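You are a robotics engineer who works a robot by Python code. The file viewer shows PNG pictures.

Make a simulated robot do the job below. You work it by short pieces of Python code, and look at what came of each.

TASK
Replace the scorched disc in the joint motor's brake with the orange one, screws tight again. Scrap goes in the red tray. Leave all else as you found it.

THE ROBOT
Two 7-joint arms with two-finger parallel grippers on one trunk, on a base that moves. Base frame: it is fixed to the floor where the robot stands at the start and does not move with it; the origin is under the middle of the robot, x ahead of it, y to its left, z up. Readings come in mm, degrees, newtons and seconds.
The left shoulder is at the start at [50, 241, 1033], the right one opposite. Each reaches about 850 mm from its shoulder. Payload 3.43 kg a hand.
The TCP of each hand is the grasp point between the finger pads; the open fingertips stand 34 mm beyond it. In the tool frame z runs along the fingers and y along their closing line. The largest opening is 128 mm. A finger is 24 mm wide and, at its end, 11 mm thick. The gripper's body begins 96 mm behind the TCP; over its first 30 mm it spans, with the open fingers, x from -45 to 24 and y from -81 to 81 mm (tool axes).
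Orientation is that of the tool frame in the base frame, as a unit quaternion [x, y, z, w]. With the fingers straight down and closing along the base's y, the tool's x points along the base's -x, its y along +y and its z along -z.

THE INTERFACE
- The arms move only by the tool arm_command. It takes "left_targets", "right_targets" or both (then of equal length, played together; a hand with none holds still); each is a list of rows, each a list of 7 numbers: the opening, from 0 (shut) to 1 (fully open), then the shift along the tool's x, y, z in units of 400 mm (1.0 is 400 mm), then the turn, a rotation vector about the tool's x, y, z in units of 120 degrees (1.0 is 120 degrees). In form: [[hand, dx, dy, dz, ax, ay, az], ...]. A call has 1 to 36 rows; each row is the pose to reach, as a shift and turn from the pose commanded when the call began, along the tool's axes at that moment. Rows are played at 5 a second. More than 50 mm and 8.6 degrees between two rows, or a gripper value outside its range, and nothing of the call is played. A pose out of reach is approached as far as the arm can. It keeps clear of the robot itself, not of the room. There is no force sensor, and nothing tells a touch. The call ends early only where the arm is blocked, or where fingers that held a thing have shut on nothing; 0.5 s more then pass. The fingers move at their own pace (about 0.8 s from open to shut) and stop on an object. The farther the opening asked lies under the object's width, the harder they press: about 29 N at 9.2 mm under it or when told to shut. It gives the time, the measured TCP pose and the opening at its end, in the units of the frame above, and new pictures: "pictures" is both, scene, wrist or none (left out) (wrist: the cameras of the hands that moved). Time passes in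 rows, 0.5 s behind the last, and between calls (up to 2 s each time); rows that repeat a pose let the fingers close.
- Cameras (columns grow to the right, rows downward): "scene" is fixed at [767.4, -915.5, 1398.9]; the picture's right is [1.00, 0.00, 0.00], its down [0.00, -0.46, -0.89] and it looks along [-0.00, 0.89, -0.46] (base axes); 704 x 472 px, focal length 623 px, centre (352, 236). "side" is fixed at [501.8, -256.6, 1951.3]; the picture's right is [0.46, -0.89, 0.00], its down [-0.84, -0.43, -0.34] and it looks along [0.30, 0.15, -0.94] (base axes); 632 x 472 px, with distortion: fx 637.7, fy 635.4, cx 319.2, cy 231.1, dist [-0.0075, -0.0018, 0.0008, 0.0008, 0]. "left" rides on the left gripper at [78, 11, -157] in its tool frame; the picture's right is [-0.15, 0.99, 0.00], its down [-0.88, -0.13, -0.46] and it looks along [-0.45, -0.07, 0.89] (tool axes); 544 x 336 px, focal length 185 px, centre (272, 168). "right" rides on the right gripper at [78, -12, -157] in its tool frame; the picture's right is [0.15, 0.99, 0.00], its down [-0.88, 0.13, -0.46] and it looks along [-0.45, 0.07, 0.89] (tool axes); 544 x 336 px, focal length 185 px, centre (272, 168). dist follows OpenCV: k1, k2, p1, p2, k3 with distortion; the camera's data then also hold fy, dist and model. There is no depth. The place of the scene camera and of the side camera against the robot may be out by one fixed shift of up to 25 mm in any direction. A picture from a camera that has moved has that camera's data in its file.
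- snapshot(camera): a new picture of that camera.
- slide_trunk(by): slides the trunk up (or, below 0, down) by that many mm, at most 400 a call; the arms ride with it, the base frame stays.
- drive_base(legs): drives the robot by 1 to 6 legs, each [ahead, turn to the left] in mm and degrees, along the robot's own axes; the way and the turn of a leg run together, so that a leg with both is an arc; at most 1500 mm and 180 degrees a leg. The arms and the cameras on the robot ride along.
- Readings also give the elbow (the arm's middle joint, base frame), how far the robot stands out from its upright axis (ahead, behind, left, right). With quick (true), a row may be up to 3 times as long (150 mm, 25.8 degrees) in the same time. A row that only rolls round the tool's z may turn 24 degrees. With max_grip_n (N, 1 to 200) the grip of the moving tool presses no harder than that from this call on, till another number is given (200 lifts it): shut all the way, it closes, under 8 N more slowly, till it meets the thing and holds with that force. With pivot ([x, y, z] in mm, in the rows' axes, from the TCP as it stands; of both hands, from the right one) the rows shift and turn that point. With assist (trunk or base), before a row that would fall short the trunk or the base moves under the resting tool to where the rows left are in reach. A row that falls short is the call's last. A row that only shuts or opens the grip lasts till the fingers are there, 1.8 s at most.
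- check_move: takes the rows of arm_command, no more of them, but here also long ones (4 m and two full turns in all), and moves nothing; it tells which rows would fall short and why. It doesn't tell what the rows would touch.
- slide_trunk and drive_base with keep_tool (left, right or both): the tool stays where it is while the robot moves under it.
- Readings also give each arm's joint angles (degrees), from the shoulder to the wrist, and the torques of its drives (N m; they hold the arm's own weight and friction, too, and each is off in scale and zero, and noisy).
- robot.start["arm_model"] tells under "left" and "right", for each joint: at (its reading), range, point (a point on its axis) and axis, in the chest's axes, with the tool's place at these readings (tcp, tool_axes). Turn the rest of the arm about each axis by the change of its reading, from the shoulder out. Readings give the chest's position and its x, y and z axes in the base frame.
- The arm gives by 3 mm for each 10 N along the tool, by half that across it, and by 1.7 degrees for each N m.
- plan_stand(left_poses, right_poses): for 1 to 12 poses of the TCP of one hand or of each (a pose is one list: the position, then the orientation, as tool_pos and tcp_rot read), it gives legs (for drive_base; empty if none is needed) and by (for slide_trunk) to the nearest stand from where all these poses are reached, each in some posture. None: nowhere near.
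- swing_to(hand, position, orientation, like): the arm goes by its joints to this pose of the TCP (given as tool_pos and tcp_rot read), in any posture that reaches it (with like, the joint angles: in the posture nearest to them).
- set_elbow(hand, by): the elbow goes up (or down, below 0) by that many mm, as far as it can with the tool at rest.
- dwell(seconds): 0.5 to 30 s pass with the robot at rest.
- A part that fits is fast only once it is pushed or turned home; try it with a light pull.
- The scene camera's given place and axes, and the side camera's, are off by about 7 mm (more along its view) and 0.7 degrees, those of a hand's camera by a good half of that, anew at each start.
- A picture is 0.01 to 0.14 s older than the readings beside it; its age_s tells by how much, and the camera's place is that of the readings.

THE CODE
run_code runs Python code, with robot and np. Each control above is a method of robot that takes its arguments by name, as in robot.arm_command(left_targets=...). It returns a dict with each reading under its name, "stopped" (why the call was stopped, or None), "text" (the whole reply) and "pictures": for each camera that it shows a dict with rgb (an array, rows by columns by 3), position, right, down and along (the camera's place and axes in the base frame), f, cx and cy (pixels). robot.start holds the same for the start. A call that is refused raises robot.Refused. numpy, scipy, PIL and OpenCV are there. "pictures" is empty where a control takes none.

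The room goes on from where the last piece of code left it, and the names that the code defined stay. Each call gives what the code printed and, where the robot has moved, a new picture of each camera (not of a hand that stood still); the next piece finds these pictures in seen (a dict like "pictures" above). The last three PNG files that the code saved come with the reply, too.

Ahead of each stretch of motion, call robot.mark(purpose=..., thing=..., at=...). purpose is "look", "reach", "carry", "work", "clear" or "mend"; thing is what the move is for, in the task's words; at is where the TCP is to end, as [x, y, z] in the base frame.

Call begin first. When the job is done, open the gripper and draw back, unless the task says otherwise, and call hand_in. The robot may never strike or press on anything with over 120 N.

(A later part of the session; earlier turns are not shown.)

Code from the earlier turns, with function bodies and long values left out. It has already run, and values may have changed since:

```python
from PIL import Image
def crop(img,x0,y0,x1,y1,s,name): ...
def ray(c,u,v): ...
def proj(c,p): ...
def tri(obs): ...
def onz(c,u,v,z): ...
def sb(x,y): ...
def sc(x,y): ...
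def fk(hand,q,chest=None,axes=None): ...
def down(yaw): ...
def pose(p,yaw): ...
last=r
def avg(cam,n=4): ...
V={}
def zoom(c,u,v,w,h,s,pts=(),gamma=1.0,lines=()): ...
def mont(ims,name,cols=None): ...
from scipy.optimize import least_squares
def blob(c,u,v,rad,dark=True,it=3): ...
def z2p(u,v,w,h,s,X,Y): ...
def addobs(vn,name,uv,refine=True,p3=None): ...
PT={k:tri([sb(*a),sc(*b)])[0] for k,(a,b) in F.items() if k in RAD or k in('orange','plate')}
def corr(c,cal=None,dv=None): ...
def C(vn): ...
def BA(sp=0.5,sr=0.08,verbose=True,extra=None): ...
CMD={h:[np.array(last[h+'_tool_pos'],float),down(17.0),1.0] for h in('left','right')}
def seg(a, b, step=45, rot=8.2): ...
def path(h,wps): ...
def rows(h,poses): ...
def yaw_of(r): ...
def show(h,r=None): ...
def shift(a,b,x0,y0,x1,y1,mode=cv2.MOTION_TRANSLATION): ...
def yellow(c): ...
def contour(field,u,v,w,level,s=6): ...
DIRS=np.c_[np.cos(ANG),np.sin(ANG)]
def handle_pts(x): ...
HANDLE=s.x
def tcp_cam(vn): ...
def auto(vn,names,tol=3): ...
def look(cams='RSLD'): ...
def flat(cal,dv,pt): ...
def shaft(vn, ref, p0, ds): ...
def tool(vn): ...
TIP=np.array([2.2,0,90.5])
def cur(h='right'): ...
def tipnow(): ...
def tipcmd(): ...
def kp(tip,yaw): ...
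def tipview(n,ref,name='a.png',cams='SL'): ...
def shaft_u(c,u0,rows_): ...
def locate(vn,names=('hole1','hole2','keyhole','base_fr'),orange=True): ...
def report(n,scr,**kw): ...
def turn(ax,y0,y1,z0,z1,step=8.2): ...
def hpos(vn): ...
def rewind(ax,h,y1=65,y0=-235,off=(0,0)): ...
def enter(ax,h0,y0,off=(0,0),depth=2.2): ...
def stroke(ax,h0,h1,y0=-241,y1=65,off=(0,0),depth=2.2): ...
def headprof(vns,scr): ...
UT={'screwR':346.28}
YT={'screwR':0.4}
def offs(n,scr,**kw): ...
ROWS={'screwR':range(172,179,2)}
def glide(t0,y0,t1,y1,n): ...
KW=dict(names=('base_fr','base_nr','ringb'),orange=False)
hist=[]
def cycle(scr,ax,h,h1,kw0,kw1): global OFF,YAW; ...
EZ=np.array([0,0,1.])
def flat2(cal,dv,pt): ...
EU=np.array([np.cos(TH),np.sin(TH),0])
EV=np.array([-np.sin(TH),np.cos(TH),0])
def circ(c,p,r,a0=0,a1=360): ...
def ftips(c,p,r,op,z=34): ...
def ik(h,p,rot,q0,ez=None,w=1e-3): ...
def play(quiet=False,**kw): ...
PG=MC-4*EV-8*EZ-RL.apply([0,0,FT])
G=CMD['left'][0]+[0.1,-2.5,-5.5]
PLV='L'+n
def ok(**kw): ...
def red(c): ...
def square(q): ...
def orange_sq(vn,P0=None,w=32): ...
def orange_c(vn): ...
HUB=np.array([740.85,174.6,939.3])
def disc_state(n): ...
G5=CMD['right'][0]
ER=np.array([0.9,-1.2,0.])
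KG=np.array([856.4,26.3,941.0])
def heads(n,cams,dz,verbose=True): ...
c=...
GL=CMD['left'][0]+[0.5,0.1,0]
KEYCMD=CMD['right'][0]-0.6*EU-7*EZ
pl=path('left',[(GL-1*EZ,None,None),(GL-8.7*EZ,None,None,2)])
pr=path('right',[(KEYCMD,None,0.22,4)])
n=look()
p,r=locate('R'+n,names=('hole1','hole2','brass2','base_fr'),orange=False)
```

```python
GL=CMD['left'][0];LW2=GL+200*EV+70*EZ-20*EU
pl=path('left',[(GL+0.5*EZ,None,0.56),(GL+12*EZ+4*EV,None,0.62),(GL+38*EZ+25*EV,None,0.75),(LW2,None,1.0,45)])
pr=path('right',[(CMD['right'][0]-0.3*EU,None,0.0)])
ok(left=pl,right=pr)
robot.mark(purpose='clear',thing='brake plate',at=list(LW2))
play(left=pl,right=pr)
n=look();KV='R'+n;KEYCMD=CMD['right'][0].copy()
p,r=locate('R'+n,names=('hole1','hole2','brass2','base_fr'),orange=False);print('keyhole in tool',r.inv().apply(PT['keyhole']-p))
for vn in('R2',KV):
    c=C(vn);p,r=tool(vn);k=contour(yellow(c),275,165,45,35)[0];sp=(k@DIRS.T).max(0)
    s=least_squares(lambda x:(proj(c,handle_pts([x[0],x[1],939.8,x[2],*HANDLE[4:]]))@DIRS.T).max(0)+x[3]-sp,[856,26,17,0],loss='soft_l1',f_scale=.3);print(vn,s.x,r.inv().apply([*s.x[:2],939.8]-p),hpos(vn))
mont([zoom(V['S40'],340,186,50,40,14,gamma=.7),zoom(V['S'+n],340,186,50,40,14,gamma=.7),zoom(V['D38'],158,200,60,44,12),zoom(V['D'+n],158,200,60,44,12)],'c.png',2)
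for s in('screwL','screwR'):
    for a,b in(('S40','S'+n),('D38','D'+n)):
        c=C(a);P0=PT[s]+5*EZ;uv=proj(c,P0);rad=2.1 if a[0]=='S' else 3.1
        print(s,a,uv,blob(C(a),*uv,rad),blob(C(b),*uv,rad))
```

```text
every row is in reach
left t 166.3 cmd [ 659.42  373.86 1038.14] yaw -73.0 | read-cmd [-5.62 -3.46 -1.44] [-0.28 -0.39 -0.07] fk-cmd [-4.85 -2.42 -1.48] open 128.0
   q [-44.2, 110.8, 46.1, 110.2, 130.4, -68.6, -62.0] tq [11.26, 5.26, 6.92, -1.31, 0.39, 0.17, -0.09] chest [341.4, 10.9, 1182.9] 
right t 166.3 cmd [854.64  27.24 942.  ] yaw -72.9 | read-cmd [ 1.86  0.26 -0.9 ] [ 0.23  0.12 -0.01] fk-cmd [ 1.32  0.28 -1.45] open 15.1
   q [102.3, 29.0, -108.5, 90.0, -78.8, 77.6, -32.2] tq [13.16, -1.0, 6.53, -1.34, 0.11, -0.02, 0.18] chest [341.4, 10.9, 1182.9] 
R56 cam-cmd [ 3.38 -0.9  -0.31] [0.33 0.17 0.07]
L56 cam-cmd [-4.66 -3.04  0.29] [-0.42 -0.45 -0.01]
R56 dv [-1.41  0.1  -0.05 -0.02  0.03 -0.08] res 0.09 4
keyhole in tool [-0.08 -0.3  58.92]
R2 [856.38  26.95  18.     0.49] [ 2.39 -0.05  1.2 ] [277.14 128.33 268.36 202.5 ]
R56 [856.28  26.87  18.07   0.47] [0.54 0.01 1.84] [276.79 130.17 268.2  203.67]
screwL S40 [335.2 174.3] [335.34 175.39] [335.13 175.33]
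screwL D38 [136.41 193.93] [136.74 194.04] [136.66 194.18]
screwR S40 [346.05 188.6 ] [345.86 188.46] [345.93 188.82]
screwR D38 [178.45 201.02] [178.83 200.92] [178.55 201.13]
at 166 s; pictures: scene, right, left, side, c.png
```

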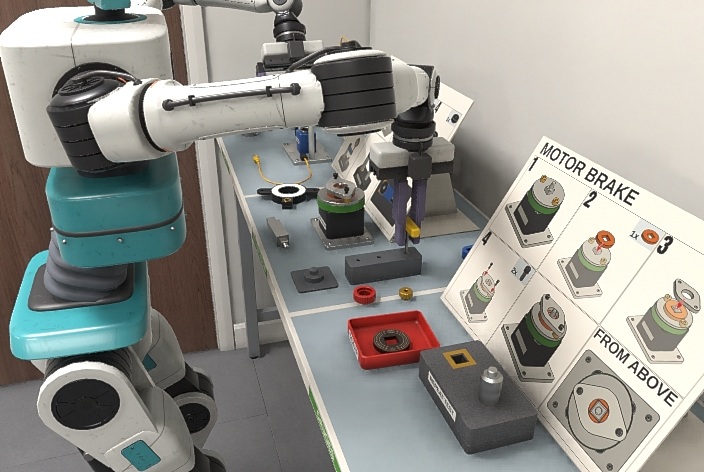

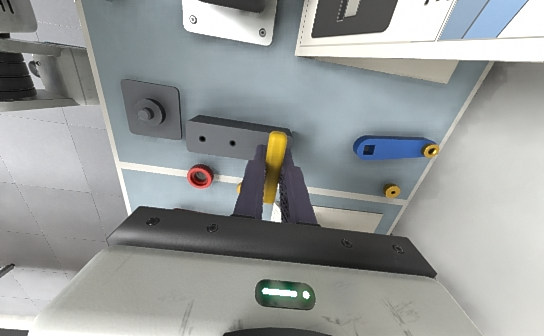

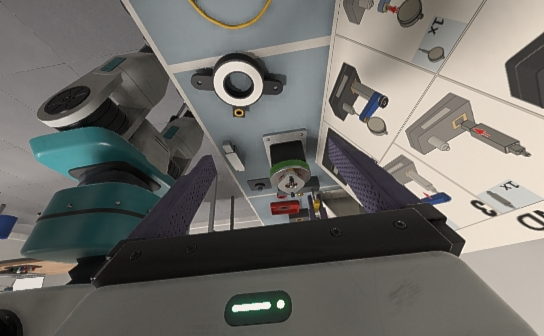

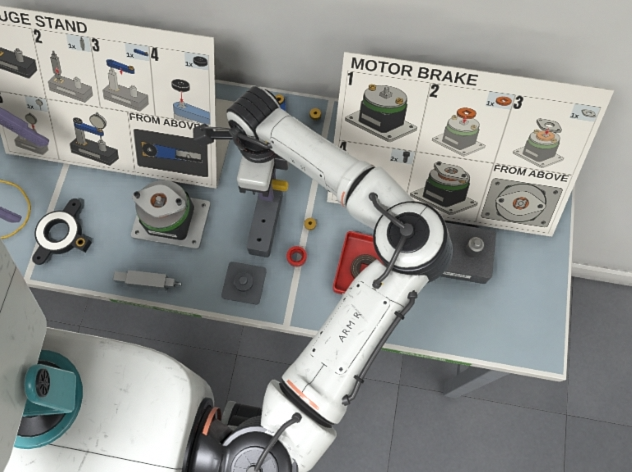

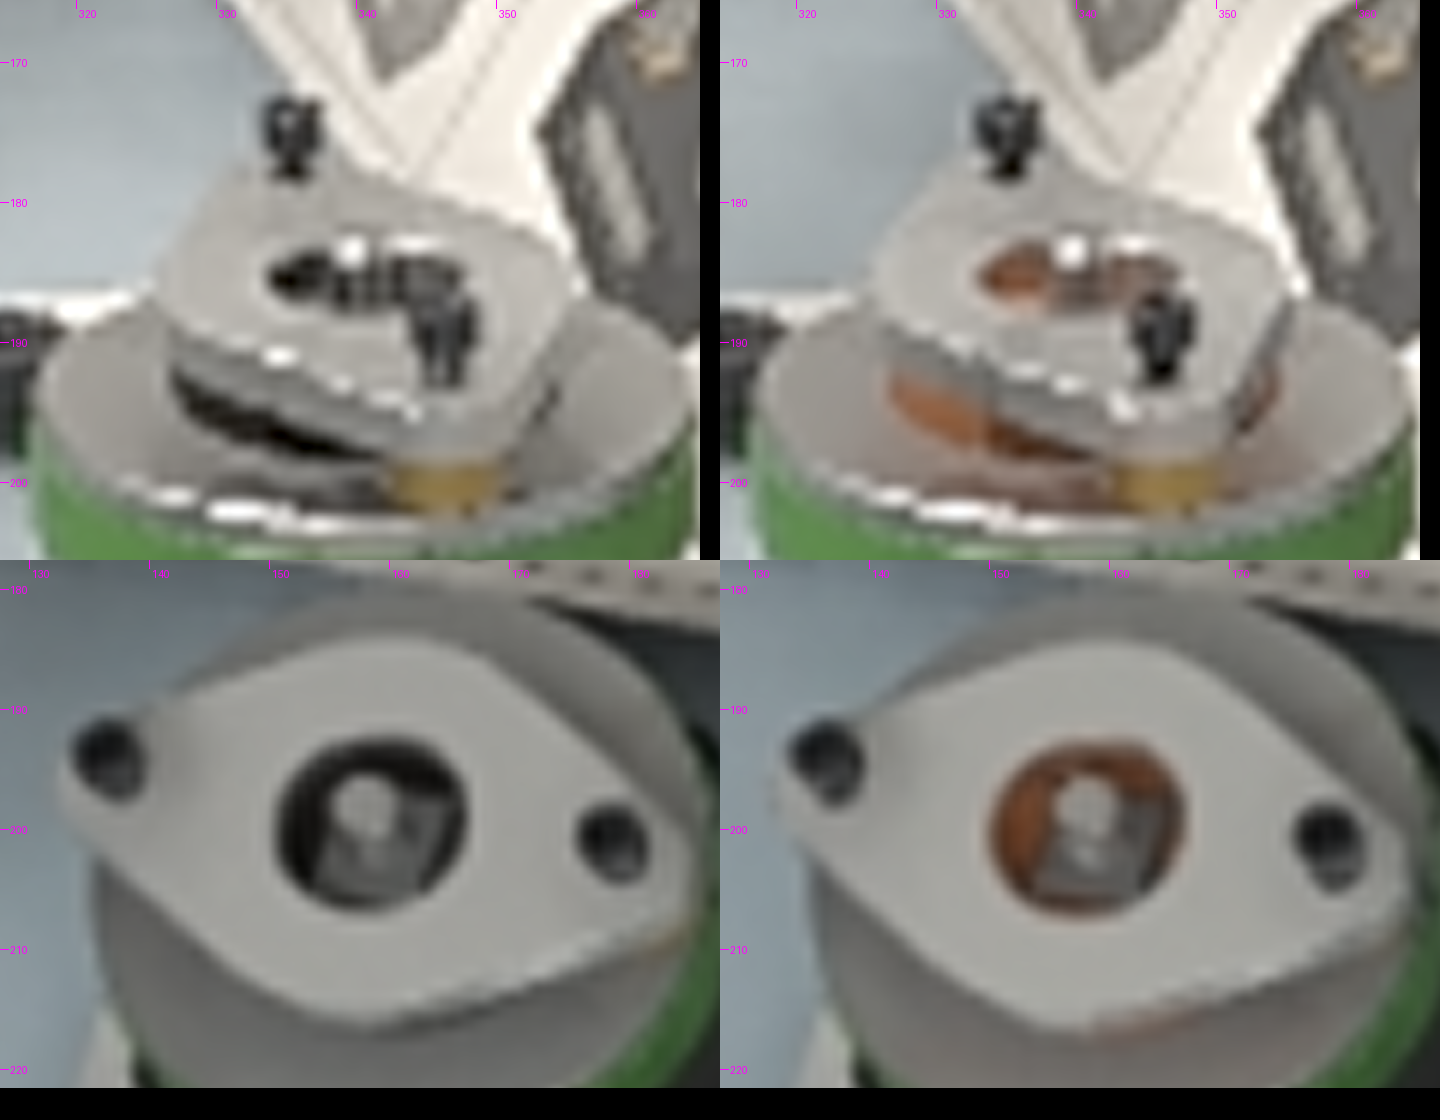

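```python
import io,contextlib
for s,vs,kw in(('screwR',('R8','R9','R14','R16','R18','R20'),dict(orange=False)),('screwL',('R25','R27','R29','R31','R33','R35'),KW)):
    with contextlib.redirect_stdout(io.StringIO()):
        ts=[(lambda p,r:p+r.apply(TIP)-PT[s])(*locate(v,**kw)) for v in vs]
    print(s,np.mean(ts,0)[:2],np.std(ts,0)[:2]);YT[s]=np.mean(ts,0)[1]*0.6
TIP=np.array([0.1,0,91.1]);Z0=PT['screwR'][2]
AXR=PT['screwR'][:2]+[-0.3,0.9]
robot.mark(purpose='carry',thing='hex key',at=list(kp([*AXR,Z0+10],65)[0]))
pr=path('right',[(KEYCMD+40*EZ,None,None,20)])
t0=KEYCMD+40*EZ+down(-72.9).apply(TIP);t1=np.array([835,50,Z0+22]);t2=np.array([*AXR,Z0+22])
pr+=glide(t0,-72.9,t1,-32,5)+glide(t1,-32,t2,65,12)+[kp([*AXR,Z0+15],65),kp([*AXR,Z0+10],65)]
ok(right=pr);play(right=pr);YAW=65
n=look();KWR=dict(orange=False);report(n,'screwR',**KWR);d=offs(n,'screwR',**KWR);print(hpos('R'+n))
```

```text
screwR [-0.23  0.39] [0.27 0.32]
screwL [-0.11  0.36] [0.17 0.13]
every row is in reach
right t 171.0 cmd [ 751.45  139.98 1051.7 ] yaw 65.0 | read-cmd [1.15 0.42 0.7 ] [-0.07 -0.32 -0.16] fk-cmd [-0.19 -0.53  0.02] open 15.1
   q [104.7, 11.7, -89.2, 88.7, -75.8, 94.1, -150.1] tq [11.78, -0.42, 6.48, -1.66, -0.08, -0.23, 0.15] chest [340.0, 10.4, 1183.2] 
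R57 cam-cmd [ 1.29 -0.52 -0.52] [-0.18 -0.3  -0.25]
L57 cam-cmd [-3.88 -1.8   0.23] [-0.12 -0.26 -0.13]
R57 dv [-1.13  0.08  0.86  0.03  0.11  0.05] res 0.195 4
tip-screw [-0.23  0.32 10.34] tip-cmd [ 0.07 -0.58  0.34] scene pred [345.8  170.64] obs [345.07 345.45 349.17 346.35 346.2 ] screw u [345.99 174.47]
R57 dv [-1.15  0.08  0.89  0.03  0.11  0.04] res 0.195 4
  model [-0.23  0.32 10.36] u [346.34 346.19 346.22 346.07] bias 0.41 off [-0.14  0.09]
[277.33 130.   268.42 203.17]
at 171 s; pictures: scene, right, side, a.png
```

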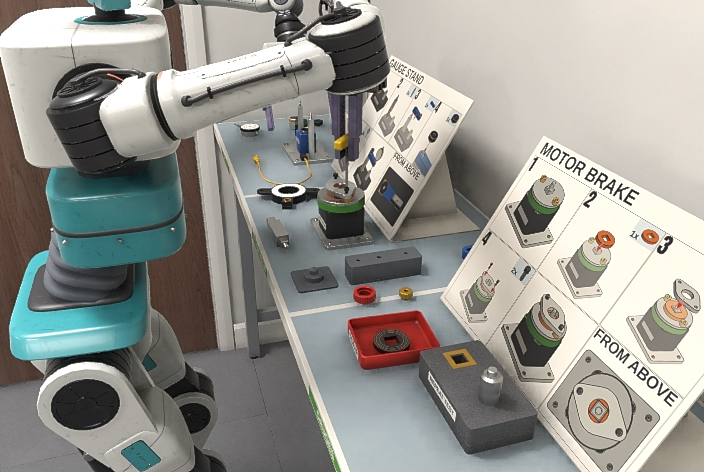

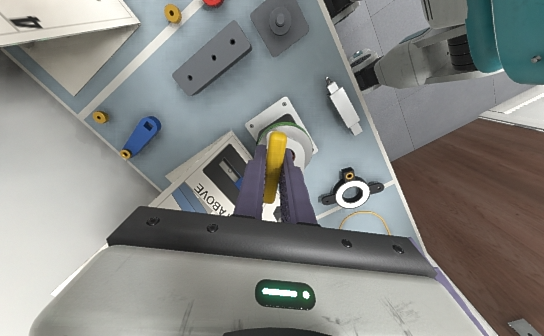

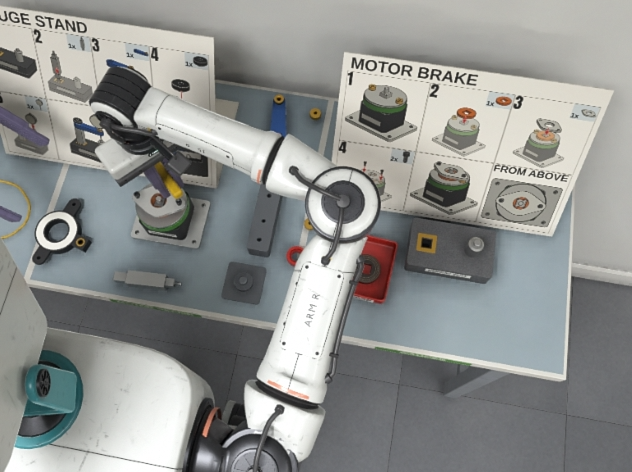

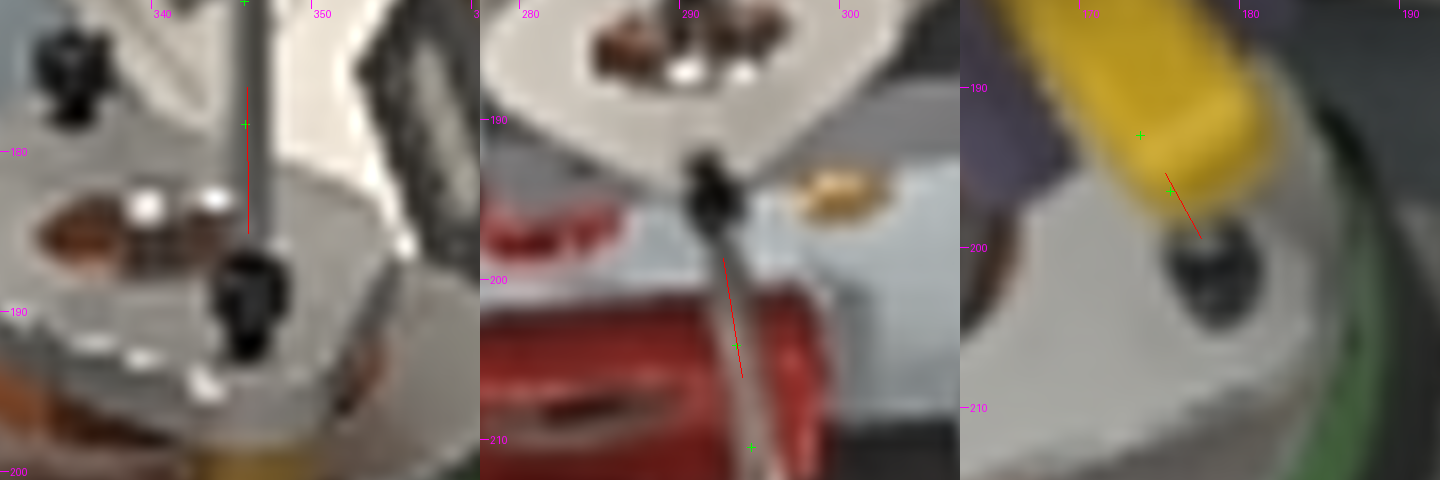

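```python
robot.mark(purpose='work',thing='right screw',at=list(kp([*AXR,Z0],65)[0]))
ps=enter(AXR,5.0,65,depth=2.4)+turn(AXR,65,0,Z0+2.4,Z0+1.8)+turn(AXR,0,-235,Z0+1.8,Z0+1.2,step=20)
play(right=ps);YAW=-235
n=look();report(n,'screwR',**KWR)
headprof(['S57','S'+n,'S21','S19'],'screwR');print(hpos('R'+n))
```

```text
right t 176.1 cmd [ 751.35  139.97 1042.9 ] yaw 125.0 | read-cmd [1.05 0.13 5.  ] [ 0.05 -0.15  0.08] fk-cmd [-0.23 -0.13  4.82] open 15.1
   q [132.1, 3.2, -124.5, 88.8, -43.0, 67.8, 134.4] tq [7.84, 0.5, 2.3, -2.35, -0.07, -0.59, 0.24] chest [339.5, 9.9, 1182.7] 
R58 cam-cmd [0.36 0.76 5.99] [ 0.15 -0.06 -0.01]
L58 cam-cmd [-4.25 -2.23  0.64] [-0.08 -0.28 -0.13]
R58 dv [-0.08 -0.65 -0.2  -0.06  0.01  0.01] res 0.165 4
tip-screw [0.03 1.   6.95] tip-cmd [0.33 0.1  5.75] scene pred [345.99 172.26] obs [345.74 346.49 346.61 346.46 346.31] screw u [345.99 174.47]
S57 L [255  91  67  64  65  61  62  67 135 136 100 141] R [148 147 153 174  78  33  28  43 117 129 122 134]
S58 L [255  88  59  56  67  52  73  73 107 133  99 131] R [147 143 144 148 113  46  28  27  43 126 128 137]
S21 L [241  71  38  38  33  76  77  79 138 150 134 140] R [136 136 127 142  94  38  30  37 100 112 110 140]
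S19 L [242  71  37  40  55  62  77  73  85 144 130 131] R [106 110 118 132 137  54  30  29  52 115 122 141]
[277.35 130.   266.57 209.83]
at 176 s; pictures: scene, right, side, a.png, b.png
```

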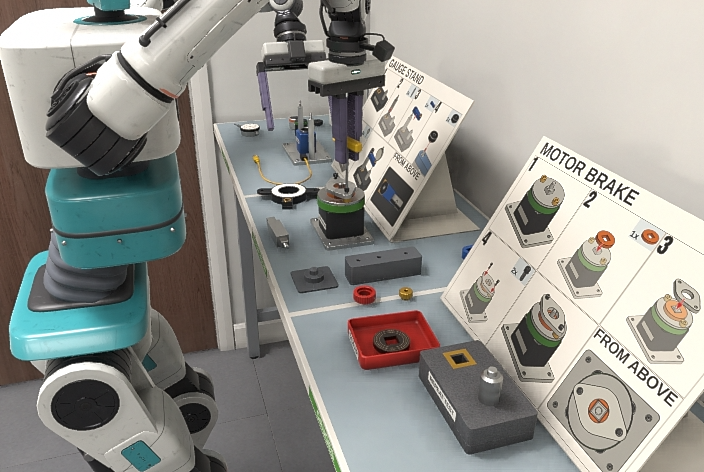

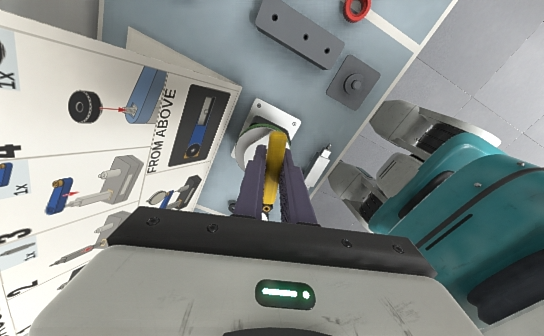

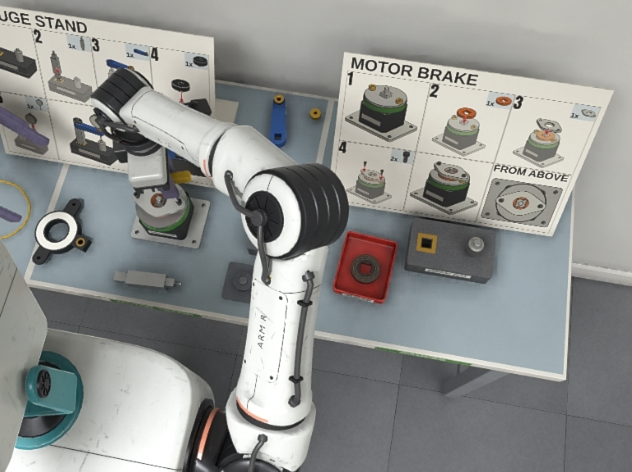

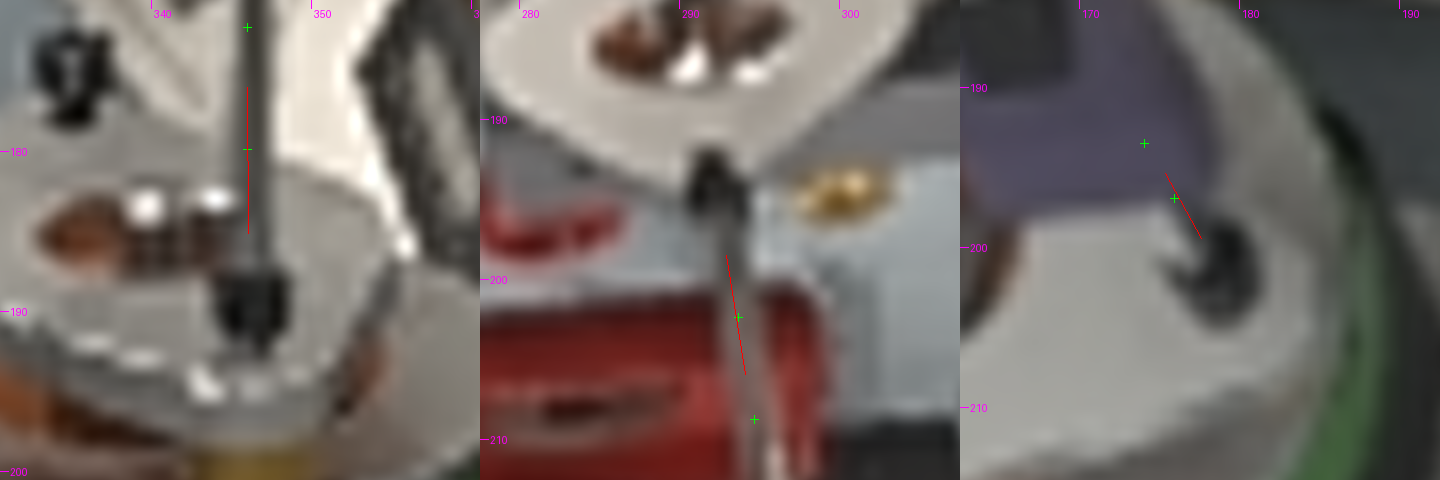

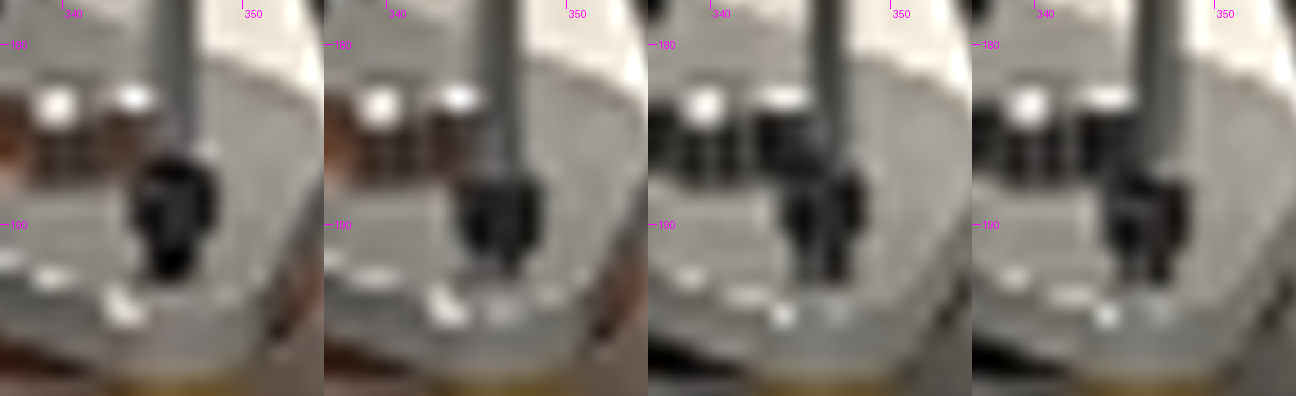

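```python
AXR=AXR+[-0.1,-0.3]
play(right=rewind(AXR,4.2,y1=-235,y0=35),quiet=True);YAW=35
n=look('RS');d=offs(n,'screwR',**KWR)
play(right=enter(AXR,4.2,35,off=-0.8*d))
n=look();report(n,'screwR',**KWR)
```

```text
R59 cam-cmd [-0.35  0.89 -0.59] [ 0.14  0.03 -0.12]
R59 dv [ 0.49 -0.73  0.6  -0.09 -0.09 -0.  ] res 0.105 4
  model [0.08 0.57 9.  ] u [346.96 346.96 346.96 346.96] bias 0.95 off [1.23 0.34]
right t 180.3 cmd [ 750.9   139.52 1043.7 ] yaw 35.0 | read-cmd [-1.5  -0.62  3.6 ] [ 0.36 -0.01 -0.2 ] fk-cmd [-0.1  -0.36  2.81] open 15.1
   q [105.2, 12.3, -90.8, 89.7, -75.1, 92.1, -120.2] tq [9.94, -0.12, 4.73, -1.29, -0.14, -0.1, 0.25] chest [340.6, 11.1, 1183.8] 
R60 cam-cmd [-0.15 -0.68  2.65] [ 0.33  0.07 -0.24]
L60 cam-cmd [-4.31 -1.6   0.34] [-0.12 -0.28 -0.12]
R60 dv [ 0.41 -0.07  0.02 -0.05 -0.05  0.1 ] res 0.3 4
tip-screw [-0.64  0.13  4.67] tip-cmd [ 0.25 -0.33  2.67] scene pred [345.64 173.62] obs [345.32 345.99 346.02 346.02 346.04] screw u [345.99 174.47]
at 180 s; pictures: scene, right, side, a.png
```

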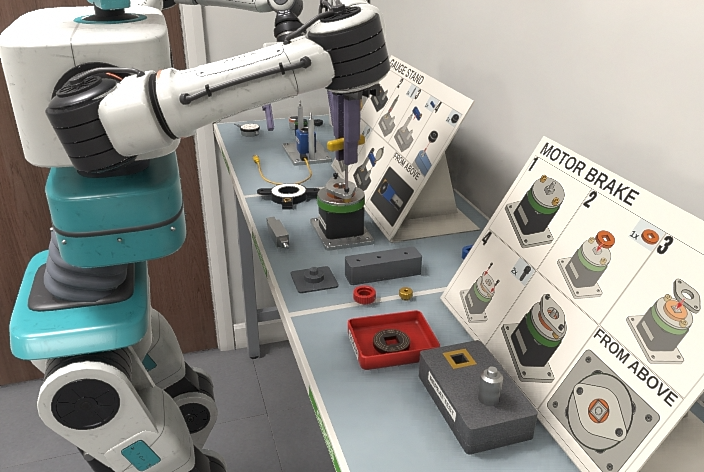

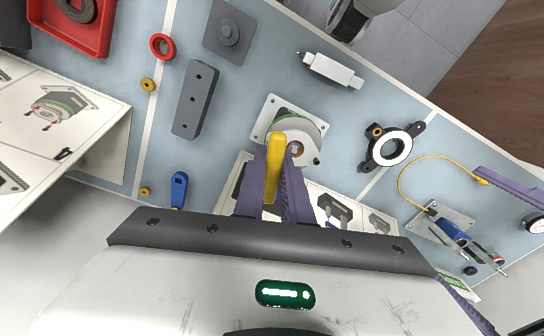

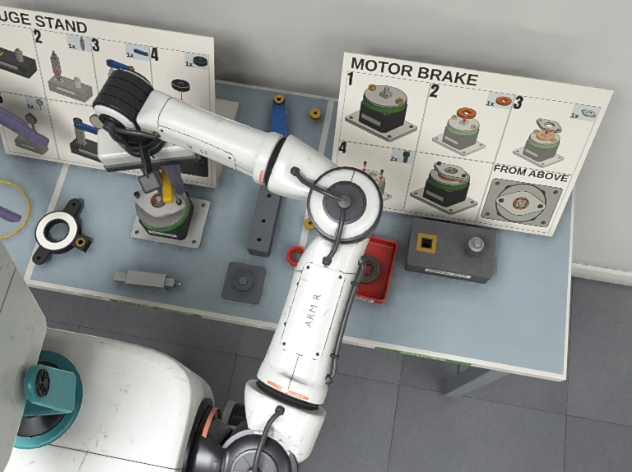

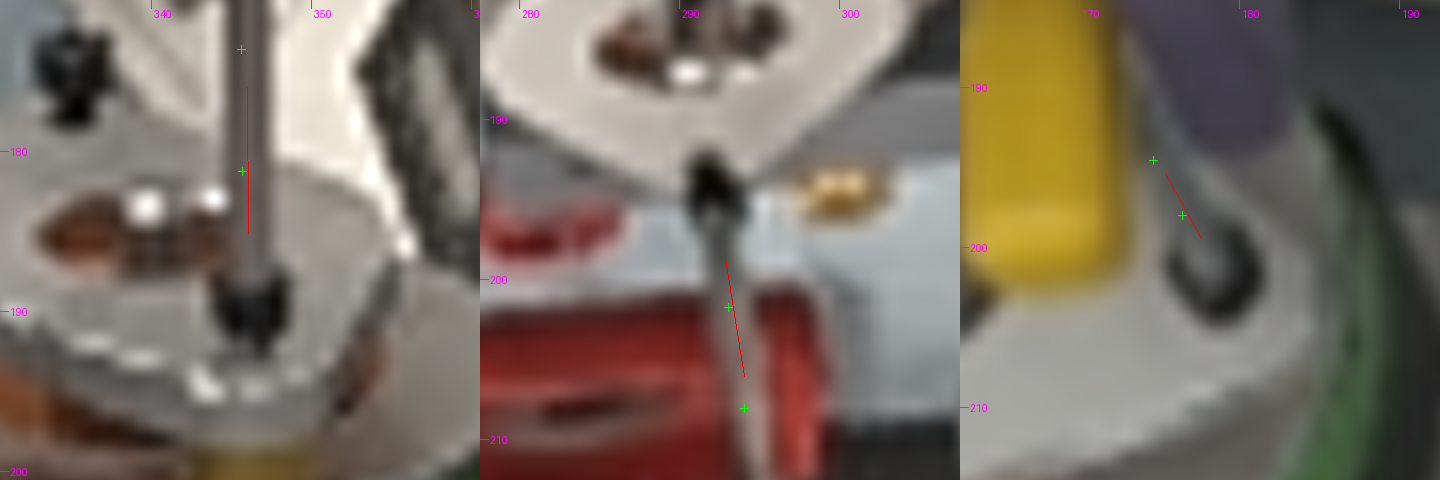

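```python
AXR=AXR+[-0.2,-0.1]
ps=[kp([*AXR,Z0+2.0],35-a) for a in(4,9,17,25)]+turn(AXR,10,-235,Z0+1.9,Z0+1.2,step=20.5)
play(right=ps);YAW=-235
n=look();report(n,'screwR',**KWR)
headprof(['S60','S'+n,'S17','S15'],'screwR');print(hpos('R'+n))
```

```text
right t 184.0 cmd [ 751.05  139.57 1042.9 ] yaw 125.0 | read-cmd [ 1.25 -0.77  2.8 ] [ 0.11  0.2  -0.03] fk-cmd [ 1.27 -1.29  2.43] open 15.1
   q [130.6, 4.3, -122.9, 89.1, -45.1, 68.8, 135.7] tq [9.03, 0.73, 3.31, -3.07, 0.01, -0.45, 0.24] chest [341.0, 10.2, 1182.6] 
R61 cam-cmd [ 0.24 -1.27  4.19] [ 0.08  0.11 -0.07]
L61 cam-cmd [-4.37 -1.68  0.21] [-0.11 -0.27 -0.13]
R61 dv [ 0.26  0.24 -0.08  0.03 -0.02  0.09] res 0.09 4
tip-screw [-0.3  -0.35  5.32] tip-cmd [ 0.3  -0.85  4.12] scene pred [345.85 173.37] obs [345.62 346.22 346.2  346.75 346.12] screw u [345.99 174.47]
S60 L [255  92  63  60  78  49  58  62 104 132  98 127] R [148 146 145 148 114  53  28  26  44 124 121 133]
S61 L [255  87  57  58 115  69  69  72  80 128 100 127] R [148 148 146 148 134  56  31  26  42 114 119 132]
S17 L [242  73  38  39  46  57  79  73  74 126 133 133] R [154 143 129 140 179  87  35  29  38  82 107 138]
S15 L [254  76  33  36  45  73  74  65  63  99 128 128] R [154 140 126 139 170 111  51  37  37  46 117 135]
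[277.3  129.83 268.13 205.  ]
at 184 s; pictures: scene, right, side, a.png, b.png
```

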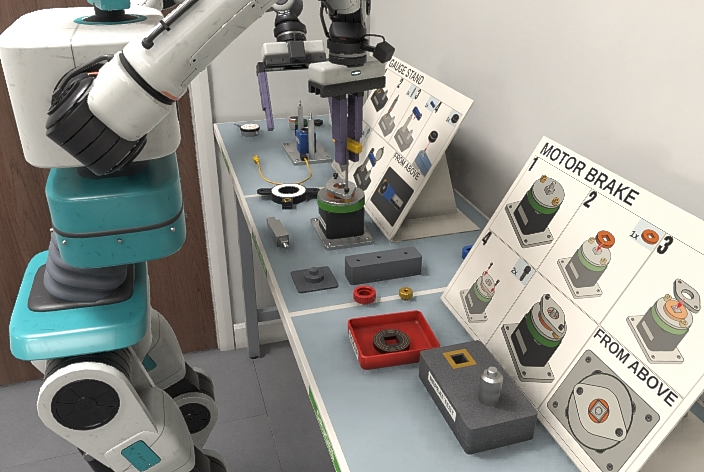

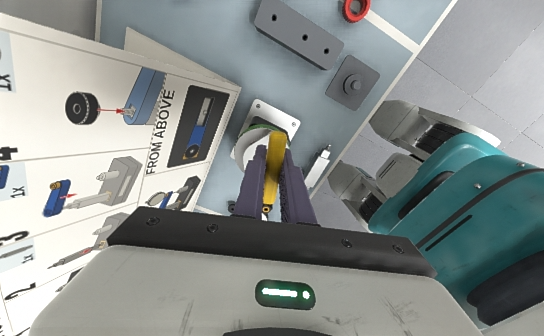

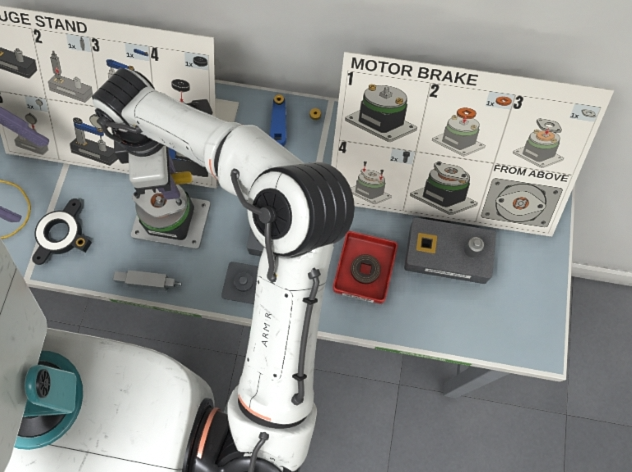

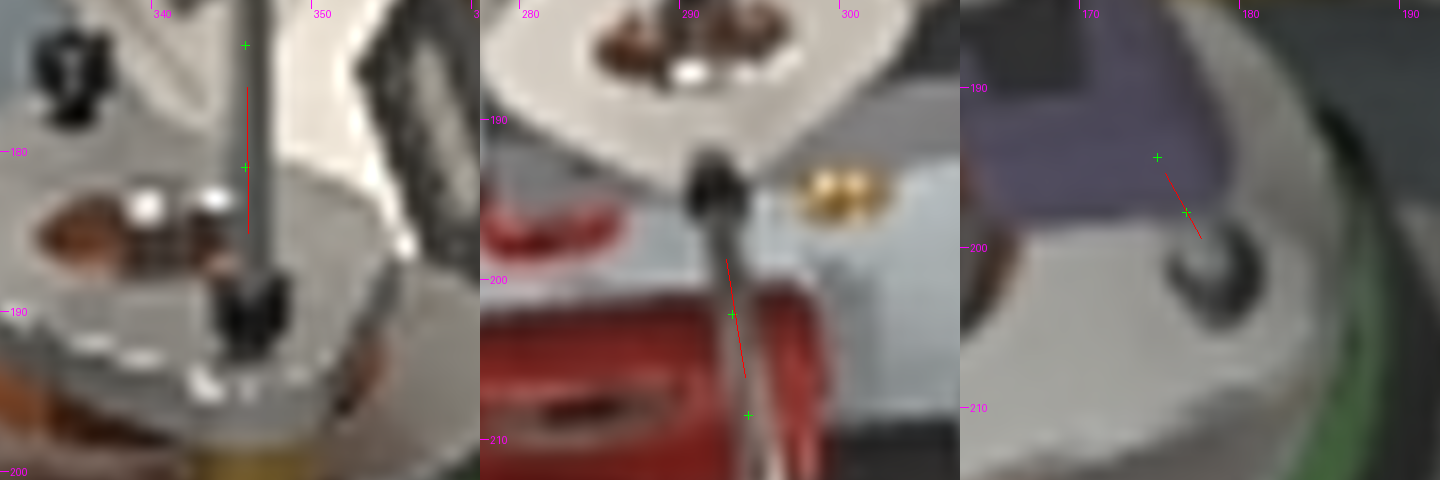

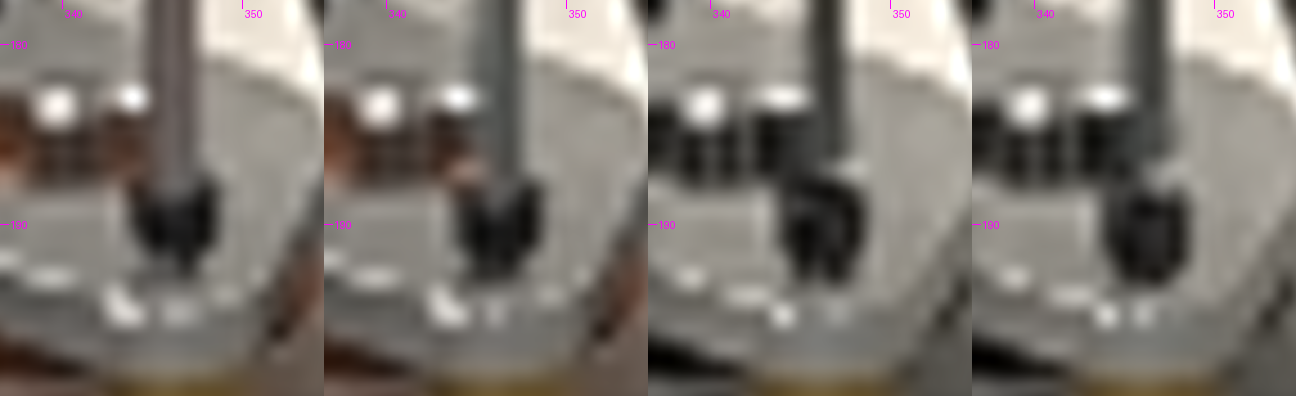

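```python
KWR=dict(orange=False,names=('hole1','hole2','keyhole','base_fr','base_nr'))
def offs2(n,scr,**kw):
    p,r=locate('R'+n,**kw);t=p+r.apply(TIP)-PT[scr];c=C('S'+n);q=proj(c,p+r.apply(TIP-[0,0,30]))
    u=np.median(shaft_u(c,q[0]+.5,ROWS[scr]))
    d=np.array([0.4*(u-UT[scr])/0.55+0.6*(t[0]+0.2),t[1]-YT[scr]]);print('  model',t,'u %.2f'%u,'off',d);return d
def fkz():
    return fk('right',last['right_joint angles'],last['chest position'],last['chest axes'])[0][2]-CMD['right'][0][2]
def cw(scr,ax,h,y0,kw0,kw1,y1=-235,rew=True):
    global YAW
    if rew: play(right=rewind(ax,h,y1=YAW,y0=y0),quiet=True);YAW=y0
    n=look('RS');d=offs2(n,scr,**kw0);assert np.abs(d).max()<2.5
    h1=h-(y0-y1-5)/360
    ax-=0.4*d
    play(right=stroke(ax,h,h1,y0=y0,y1=y1,off=-0.4*d,depth=2.4),quiet=True);YAW=y1
    n=look('RS');p,r=locate('R'+n,**kw1);t=p+r.apply(TIP)-PT[scr]
    print('END h %.2f'%h1,'tip',t,'rel depth %.2f'%(t[2]-h1),'fk z %.1f'%fkz(),'tq',last['right_joint torques']);hist.append('S'+n)
    return h1
hist=[];h=3.8
h=cw('screwR',AXR,h,62,KWR,KWR)
h=cw('screwR',AXR,h,68,KWR,KWR)
headprof(hist+['S17','S15','S12'],'screwR')
```

```text
R62 cam-cmd [-0.87 -0.15  1.07] [-0.09  0.04 -0.06]
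R62 dv [ 0.72 -0.21 -0.13 -0.03 -0.1  -0.05] res 0.405 5
  model [-0.31 -0.15  9.54] u 346.47 off [ 0.08 -0.38]
R63 cam-cmd [ 0.56 -2.39  2.33] [-0.06 -0.03  0.02]
R63 dv [-0.03  1.1   0.68  0.12  0.02  0.08] res 0.195 5
END h 2.99 tip [-0.22 -0.27  3.74] rel depth 0.75 fk z 2.8 tq [8.91, 0.69, 3.95, -3.42, -0.11, -0.66, 0.22]
R64 cam-cmd [-0.56 -0.43  1.21] [ 0.03 -0.18 -0.28]
R64 dv [ 0.16  0.19 -0.83  0.03 -0.    0.  ] res 0.255 5
  model [-0.75  0.58  8.21] u 346.04 off [-0.5   0.34]
R65 cam-cmd [ 1.16 -1.93  4.05] [ 0.07  0.04 -0.05]
R65 dv [-0.54  0.65 -0.33  0.06  0.05 -0.  ] res 0.105 5
END h 2.16 tip [-0.09 -0.39  3.59] rel depth 1.43 fk z 1.9 tq [9.19, 1.52, 3.46, -3.46, -0.29, -0.34, 0.25]
S63 L [255  88  57  60 128  82  72  72  72  97 101 131] R [147 147 145 144 148  93  40  31  37  92 124 134]
S65 L [255  87  56  59 128 122  74  58  59  70  99 122] R [147 147 148 148 149 133  62  32  29  45 131 129]
S17 L [242  73  38  39  46  57  79  73  74 126 133 133] R [154 143 129 140 179  87  35  29  38  82 107 138]
S15 L [254  76  33  36  45  73  74  65  63  99 128 128] R [154 140 126 139 170 111  51  37  37  46 117 135]
S12 L [253  76  32  34  49 116  96  72  60  70 122 128] R [169 158 129 142 167 157  59  39  38  44 113 135]
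at 200 s; pictures: scene, side, b.png
```

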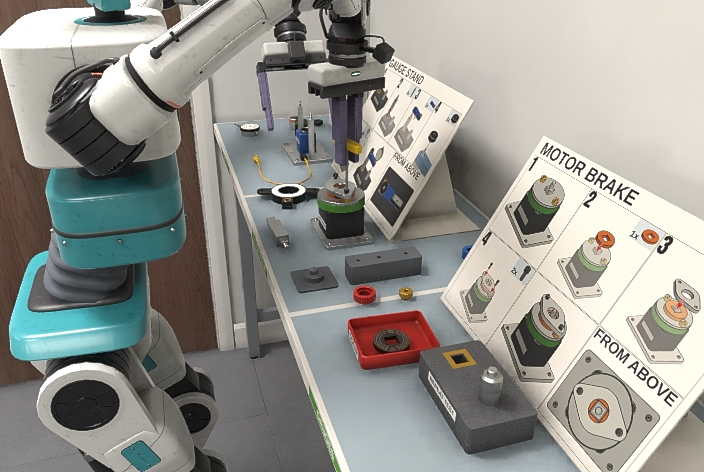

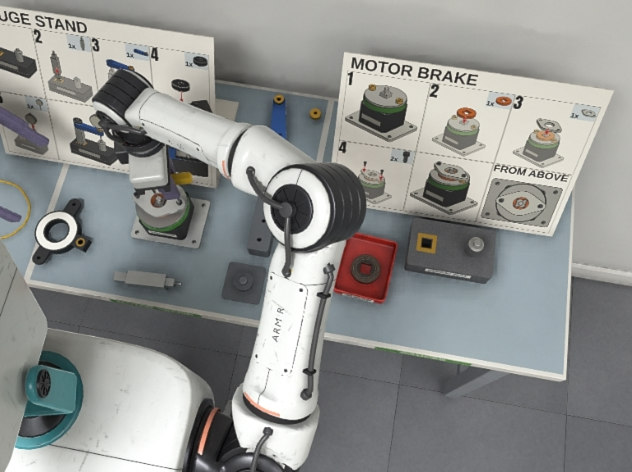

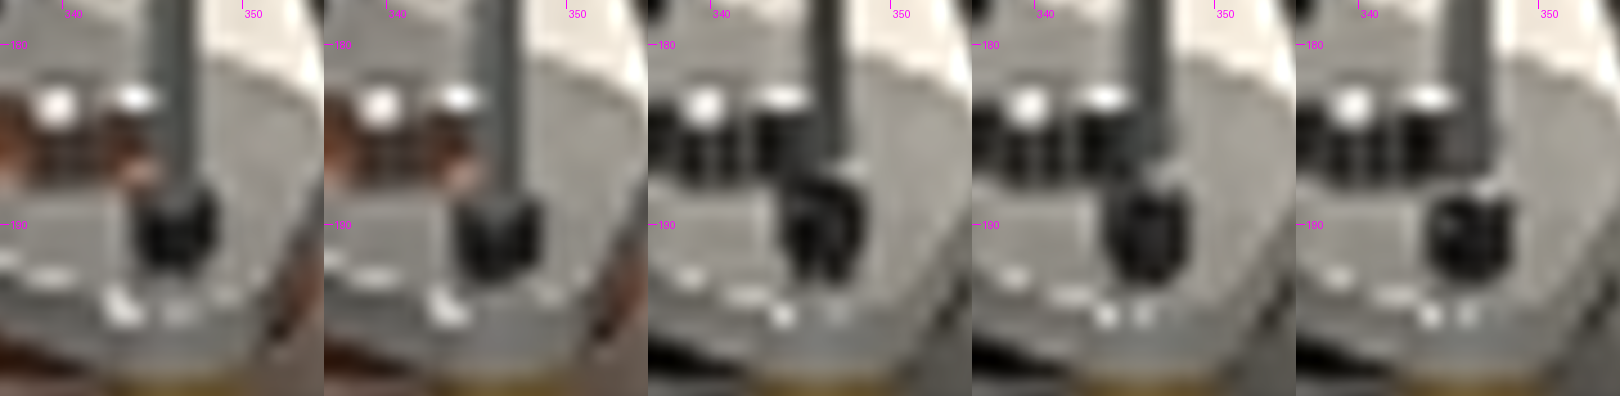

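```python
h=cw('screwR',AXR,2.1,50,KWR,KWR);hR=h
headprof(hist[-2:]+['S12','S10','S7'],'screwR')
```

```text
R66 cam-cmd [ 0.98 -0.98 -0.82] [ 0.03  0.21 -0.06]
R66 dv [ 0.1   0.2   0.56  0.02 -0.02  0.05] res 0.18 5
  model [ 0.36 -0.12  6.68] u 346.86 off [ 0.75 -0.35]
R67 cam-cmd [ 0.18 -1.03  3.96] [ 0.22 -0.15  0.03]
R67 dv [ 0.05 -0.08 -0.32 -0.01 -0.01  0.07] res 0.135 5
END h 1.32 tip [-0.3  -0.23  2.55] rel depth 1.22 fk z 3.7 tq [9.39, 0.29, 3.83, -2.6, -0.07, -0.23, 0.25]
S65 L [255  87  56  59 128 122  74  58  59  70  99 122] R [147 147 148 148 149 133  62  32  29  45 131 129]
S67 L [255  88  57  59 129 123  77  61  62  63  92 123] R [147 148 148 147 149 151  87  38  29  40 103 131]
S12 L [253  76  32  34  49 116  96  72  60  70 122 128] R [169 158 129 142 167 157  59  39  38  44 113 135]
S10 L [241  71  36  37  50 122  98  69  57  57 103 131] R [105 106 107 110 125 137  91  42  32  43 106 138]
S7 L [252  77  37  39  48 119 130  68  54  53  79 137] R [154 149 144 149 155 157 158  56  36  36  51 150]
at 208 s; pictures: scene, side, b.png
```

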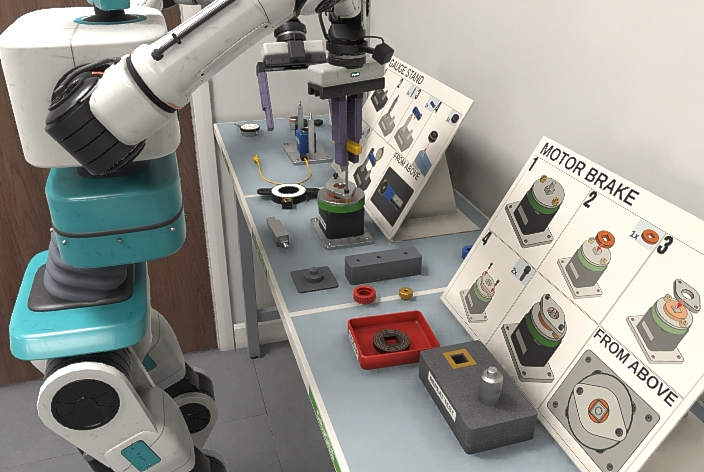

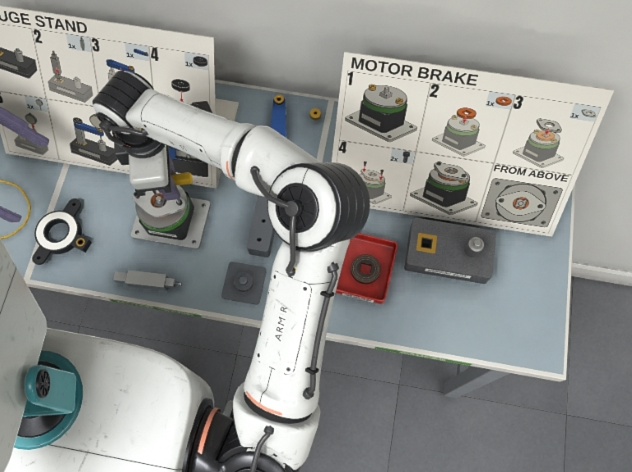

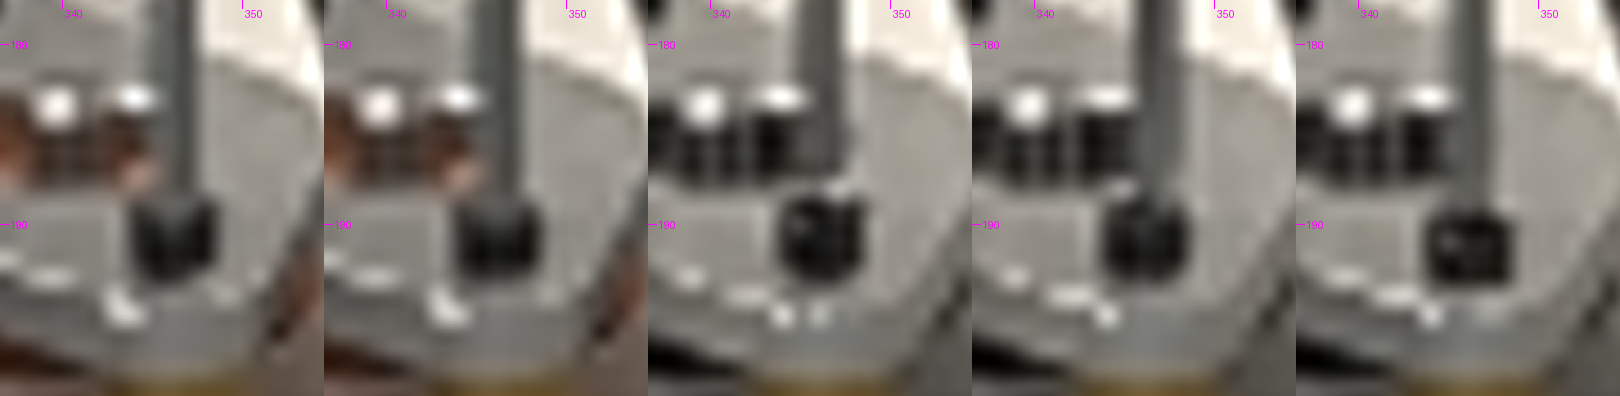

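```python
AXL=PT['screwL'][:2]+(AXR-PT['screwR'][:2])+[-0.1,0];print(AXR-PT['screwR'][:2])
robot.mark(purpose='reach',thing='left screw',at=list(kp([*AXL,Z0+10],65)[0]))
t0=np.array([*AXR,Z0+16]);t1=np.array([*AXL,Z0+19])
ps=[kp([*AXR,Z0+4],YAW),kp([*AXR,Z0+12],YAW)]+turn(AXR,YAW,41,Z0+13,Z0+16,step=23.5)+glide(t0,41,t1,65,3)+[kp([*AXL,Z0+14],65),kp([*AXL,Z0+10],65)]
play(right=ps);YAW=65
KWL=dict(names=('base_fr','base_nr','ringb'),orange=False)
n=look();report(n,'screwL',**KWL);d=offs2(n,'screwL',**KWL);print(hpos('R'+n))
headprof(['S40','S56','S'+n],'screwL')
```

```text
[-0.73  0.66]
right t 212.0 cmd [ 729.17  210.79 1051.7 ] yaw 65.0 | read-cmd [ 1.03 -0.09  0.5 ] [ 0.1   0.06 -0.32] fk-cmd [ 2.54 -0.7   0.43] open 15.1
   q [101.4, -1.9, -85.0, 75.5, -80.0, 97.2, -149.1] tq [12.07, 1.17, 6.25, -0.79, -0.07, -0.13, 0.17] chest [342.0, 10.8, 1184.1] 
R68 cam-cmd [ 0.68 -0.64  1.02] [ 0.06  0.16 -0.23]
L68 cam-cmd [-3.79 -1.05  0.51] [-0.23 -0.26 -0.05]
R68 dv [ 0.43  0.16 -0.46 -0.   -0.07 -0.01] res 0.075 3
tip-screw [ 0.34  0.26 10.61] tip-cmd [ 1.17 -0.39  0.58] scene pred [335.18 156.99] obs [335.9  335.33 335.38 335.35 335.3 ] screw u [335.02 160.76]
R68 dv [ 0.44  0.15 -0.41 -0.   -0.07 -0.01] res 0.06 3
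  model [ 0.34  0.25 10.67] u 335.40 off [0.4  0.03]
[277.33 130.17 268.49 203.83]
S40 L [134 128 134 144 116 104 111 128 148 142 153 147] R [174 192 212 204  66  51  40  47 108  96 140 140]
S56 L [129 125 129 132  90  54  53  87 156 125 150 139] R [139 152 168 160  60  51  43  50 121 125 132 129]
S68 L [131 127 130 132  87  54  53  86 155 126 149 141] R [124 134 159 159  61  48  35  42 123 125 134 128]
at 212 s; pictures: scene, right, side, a.png, b.png
```

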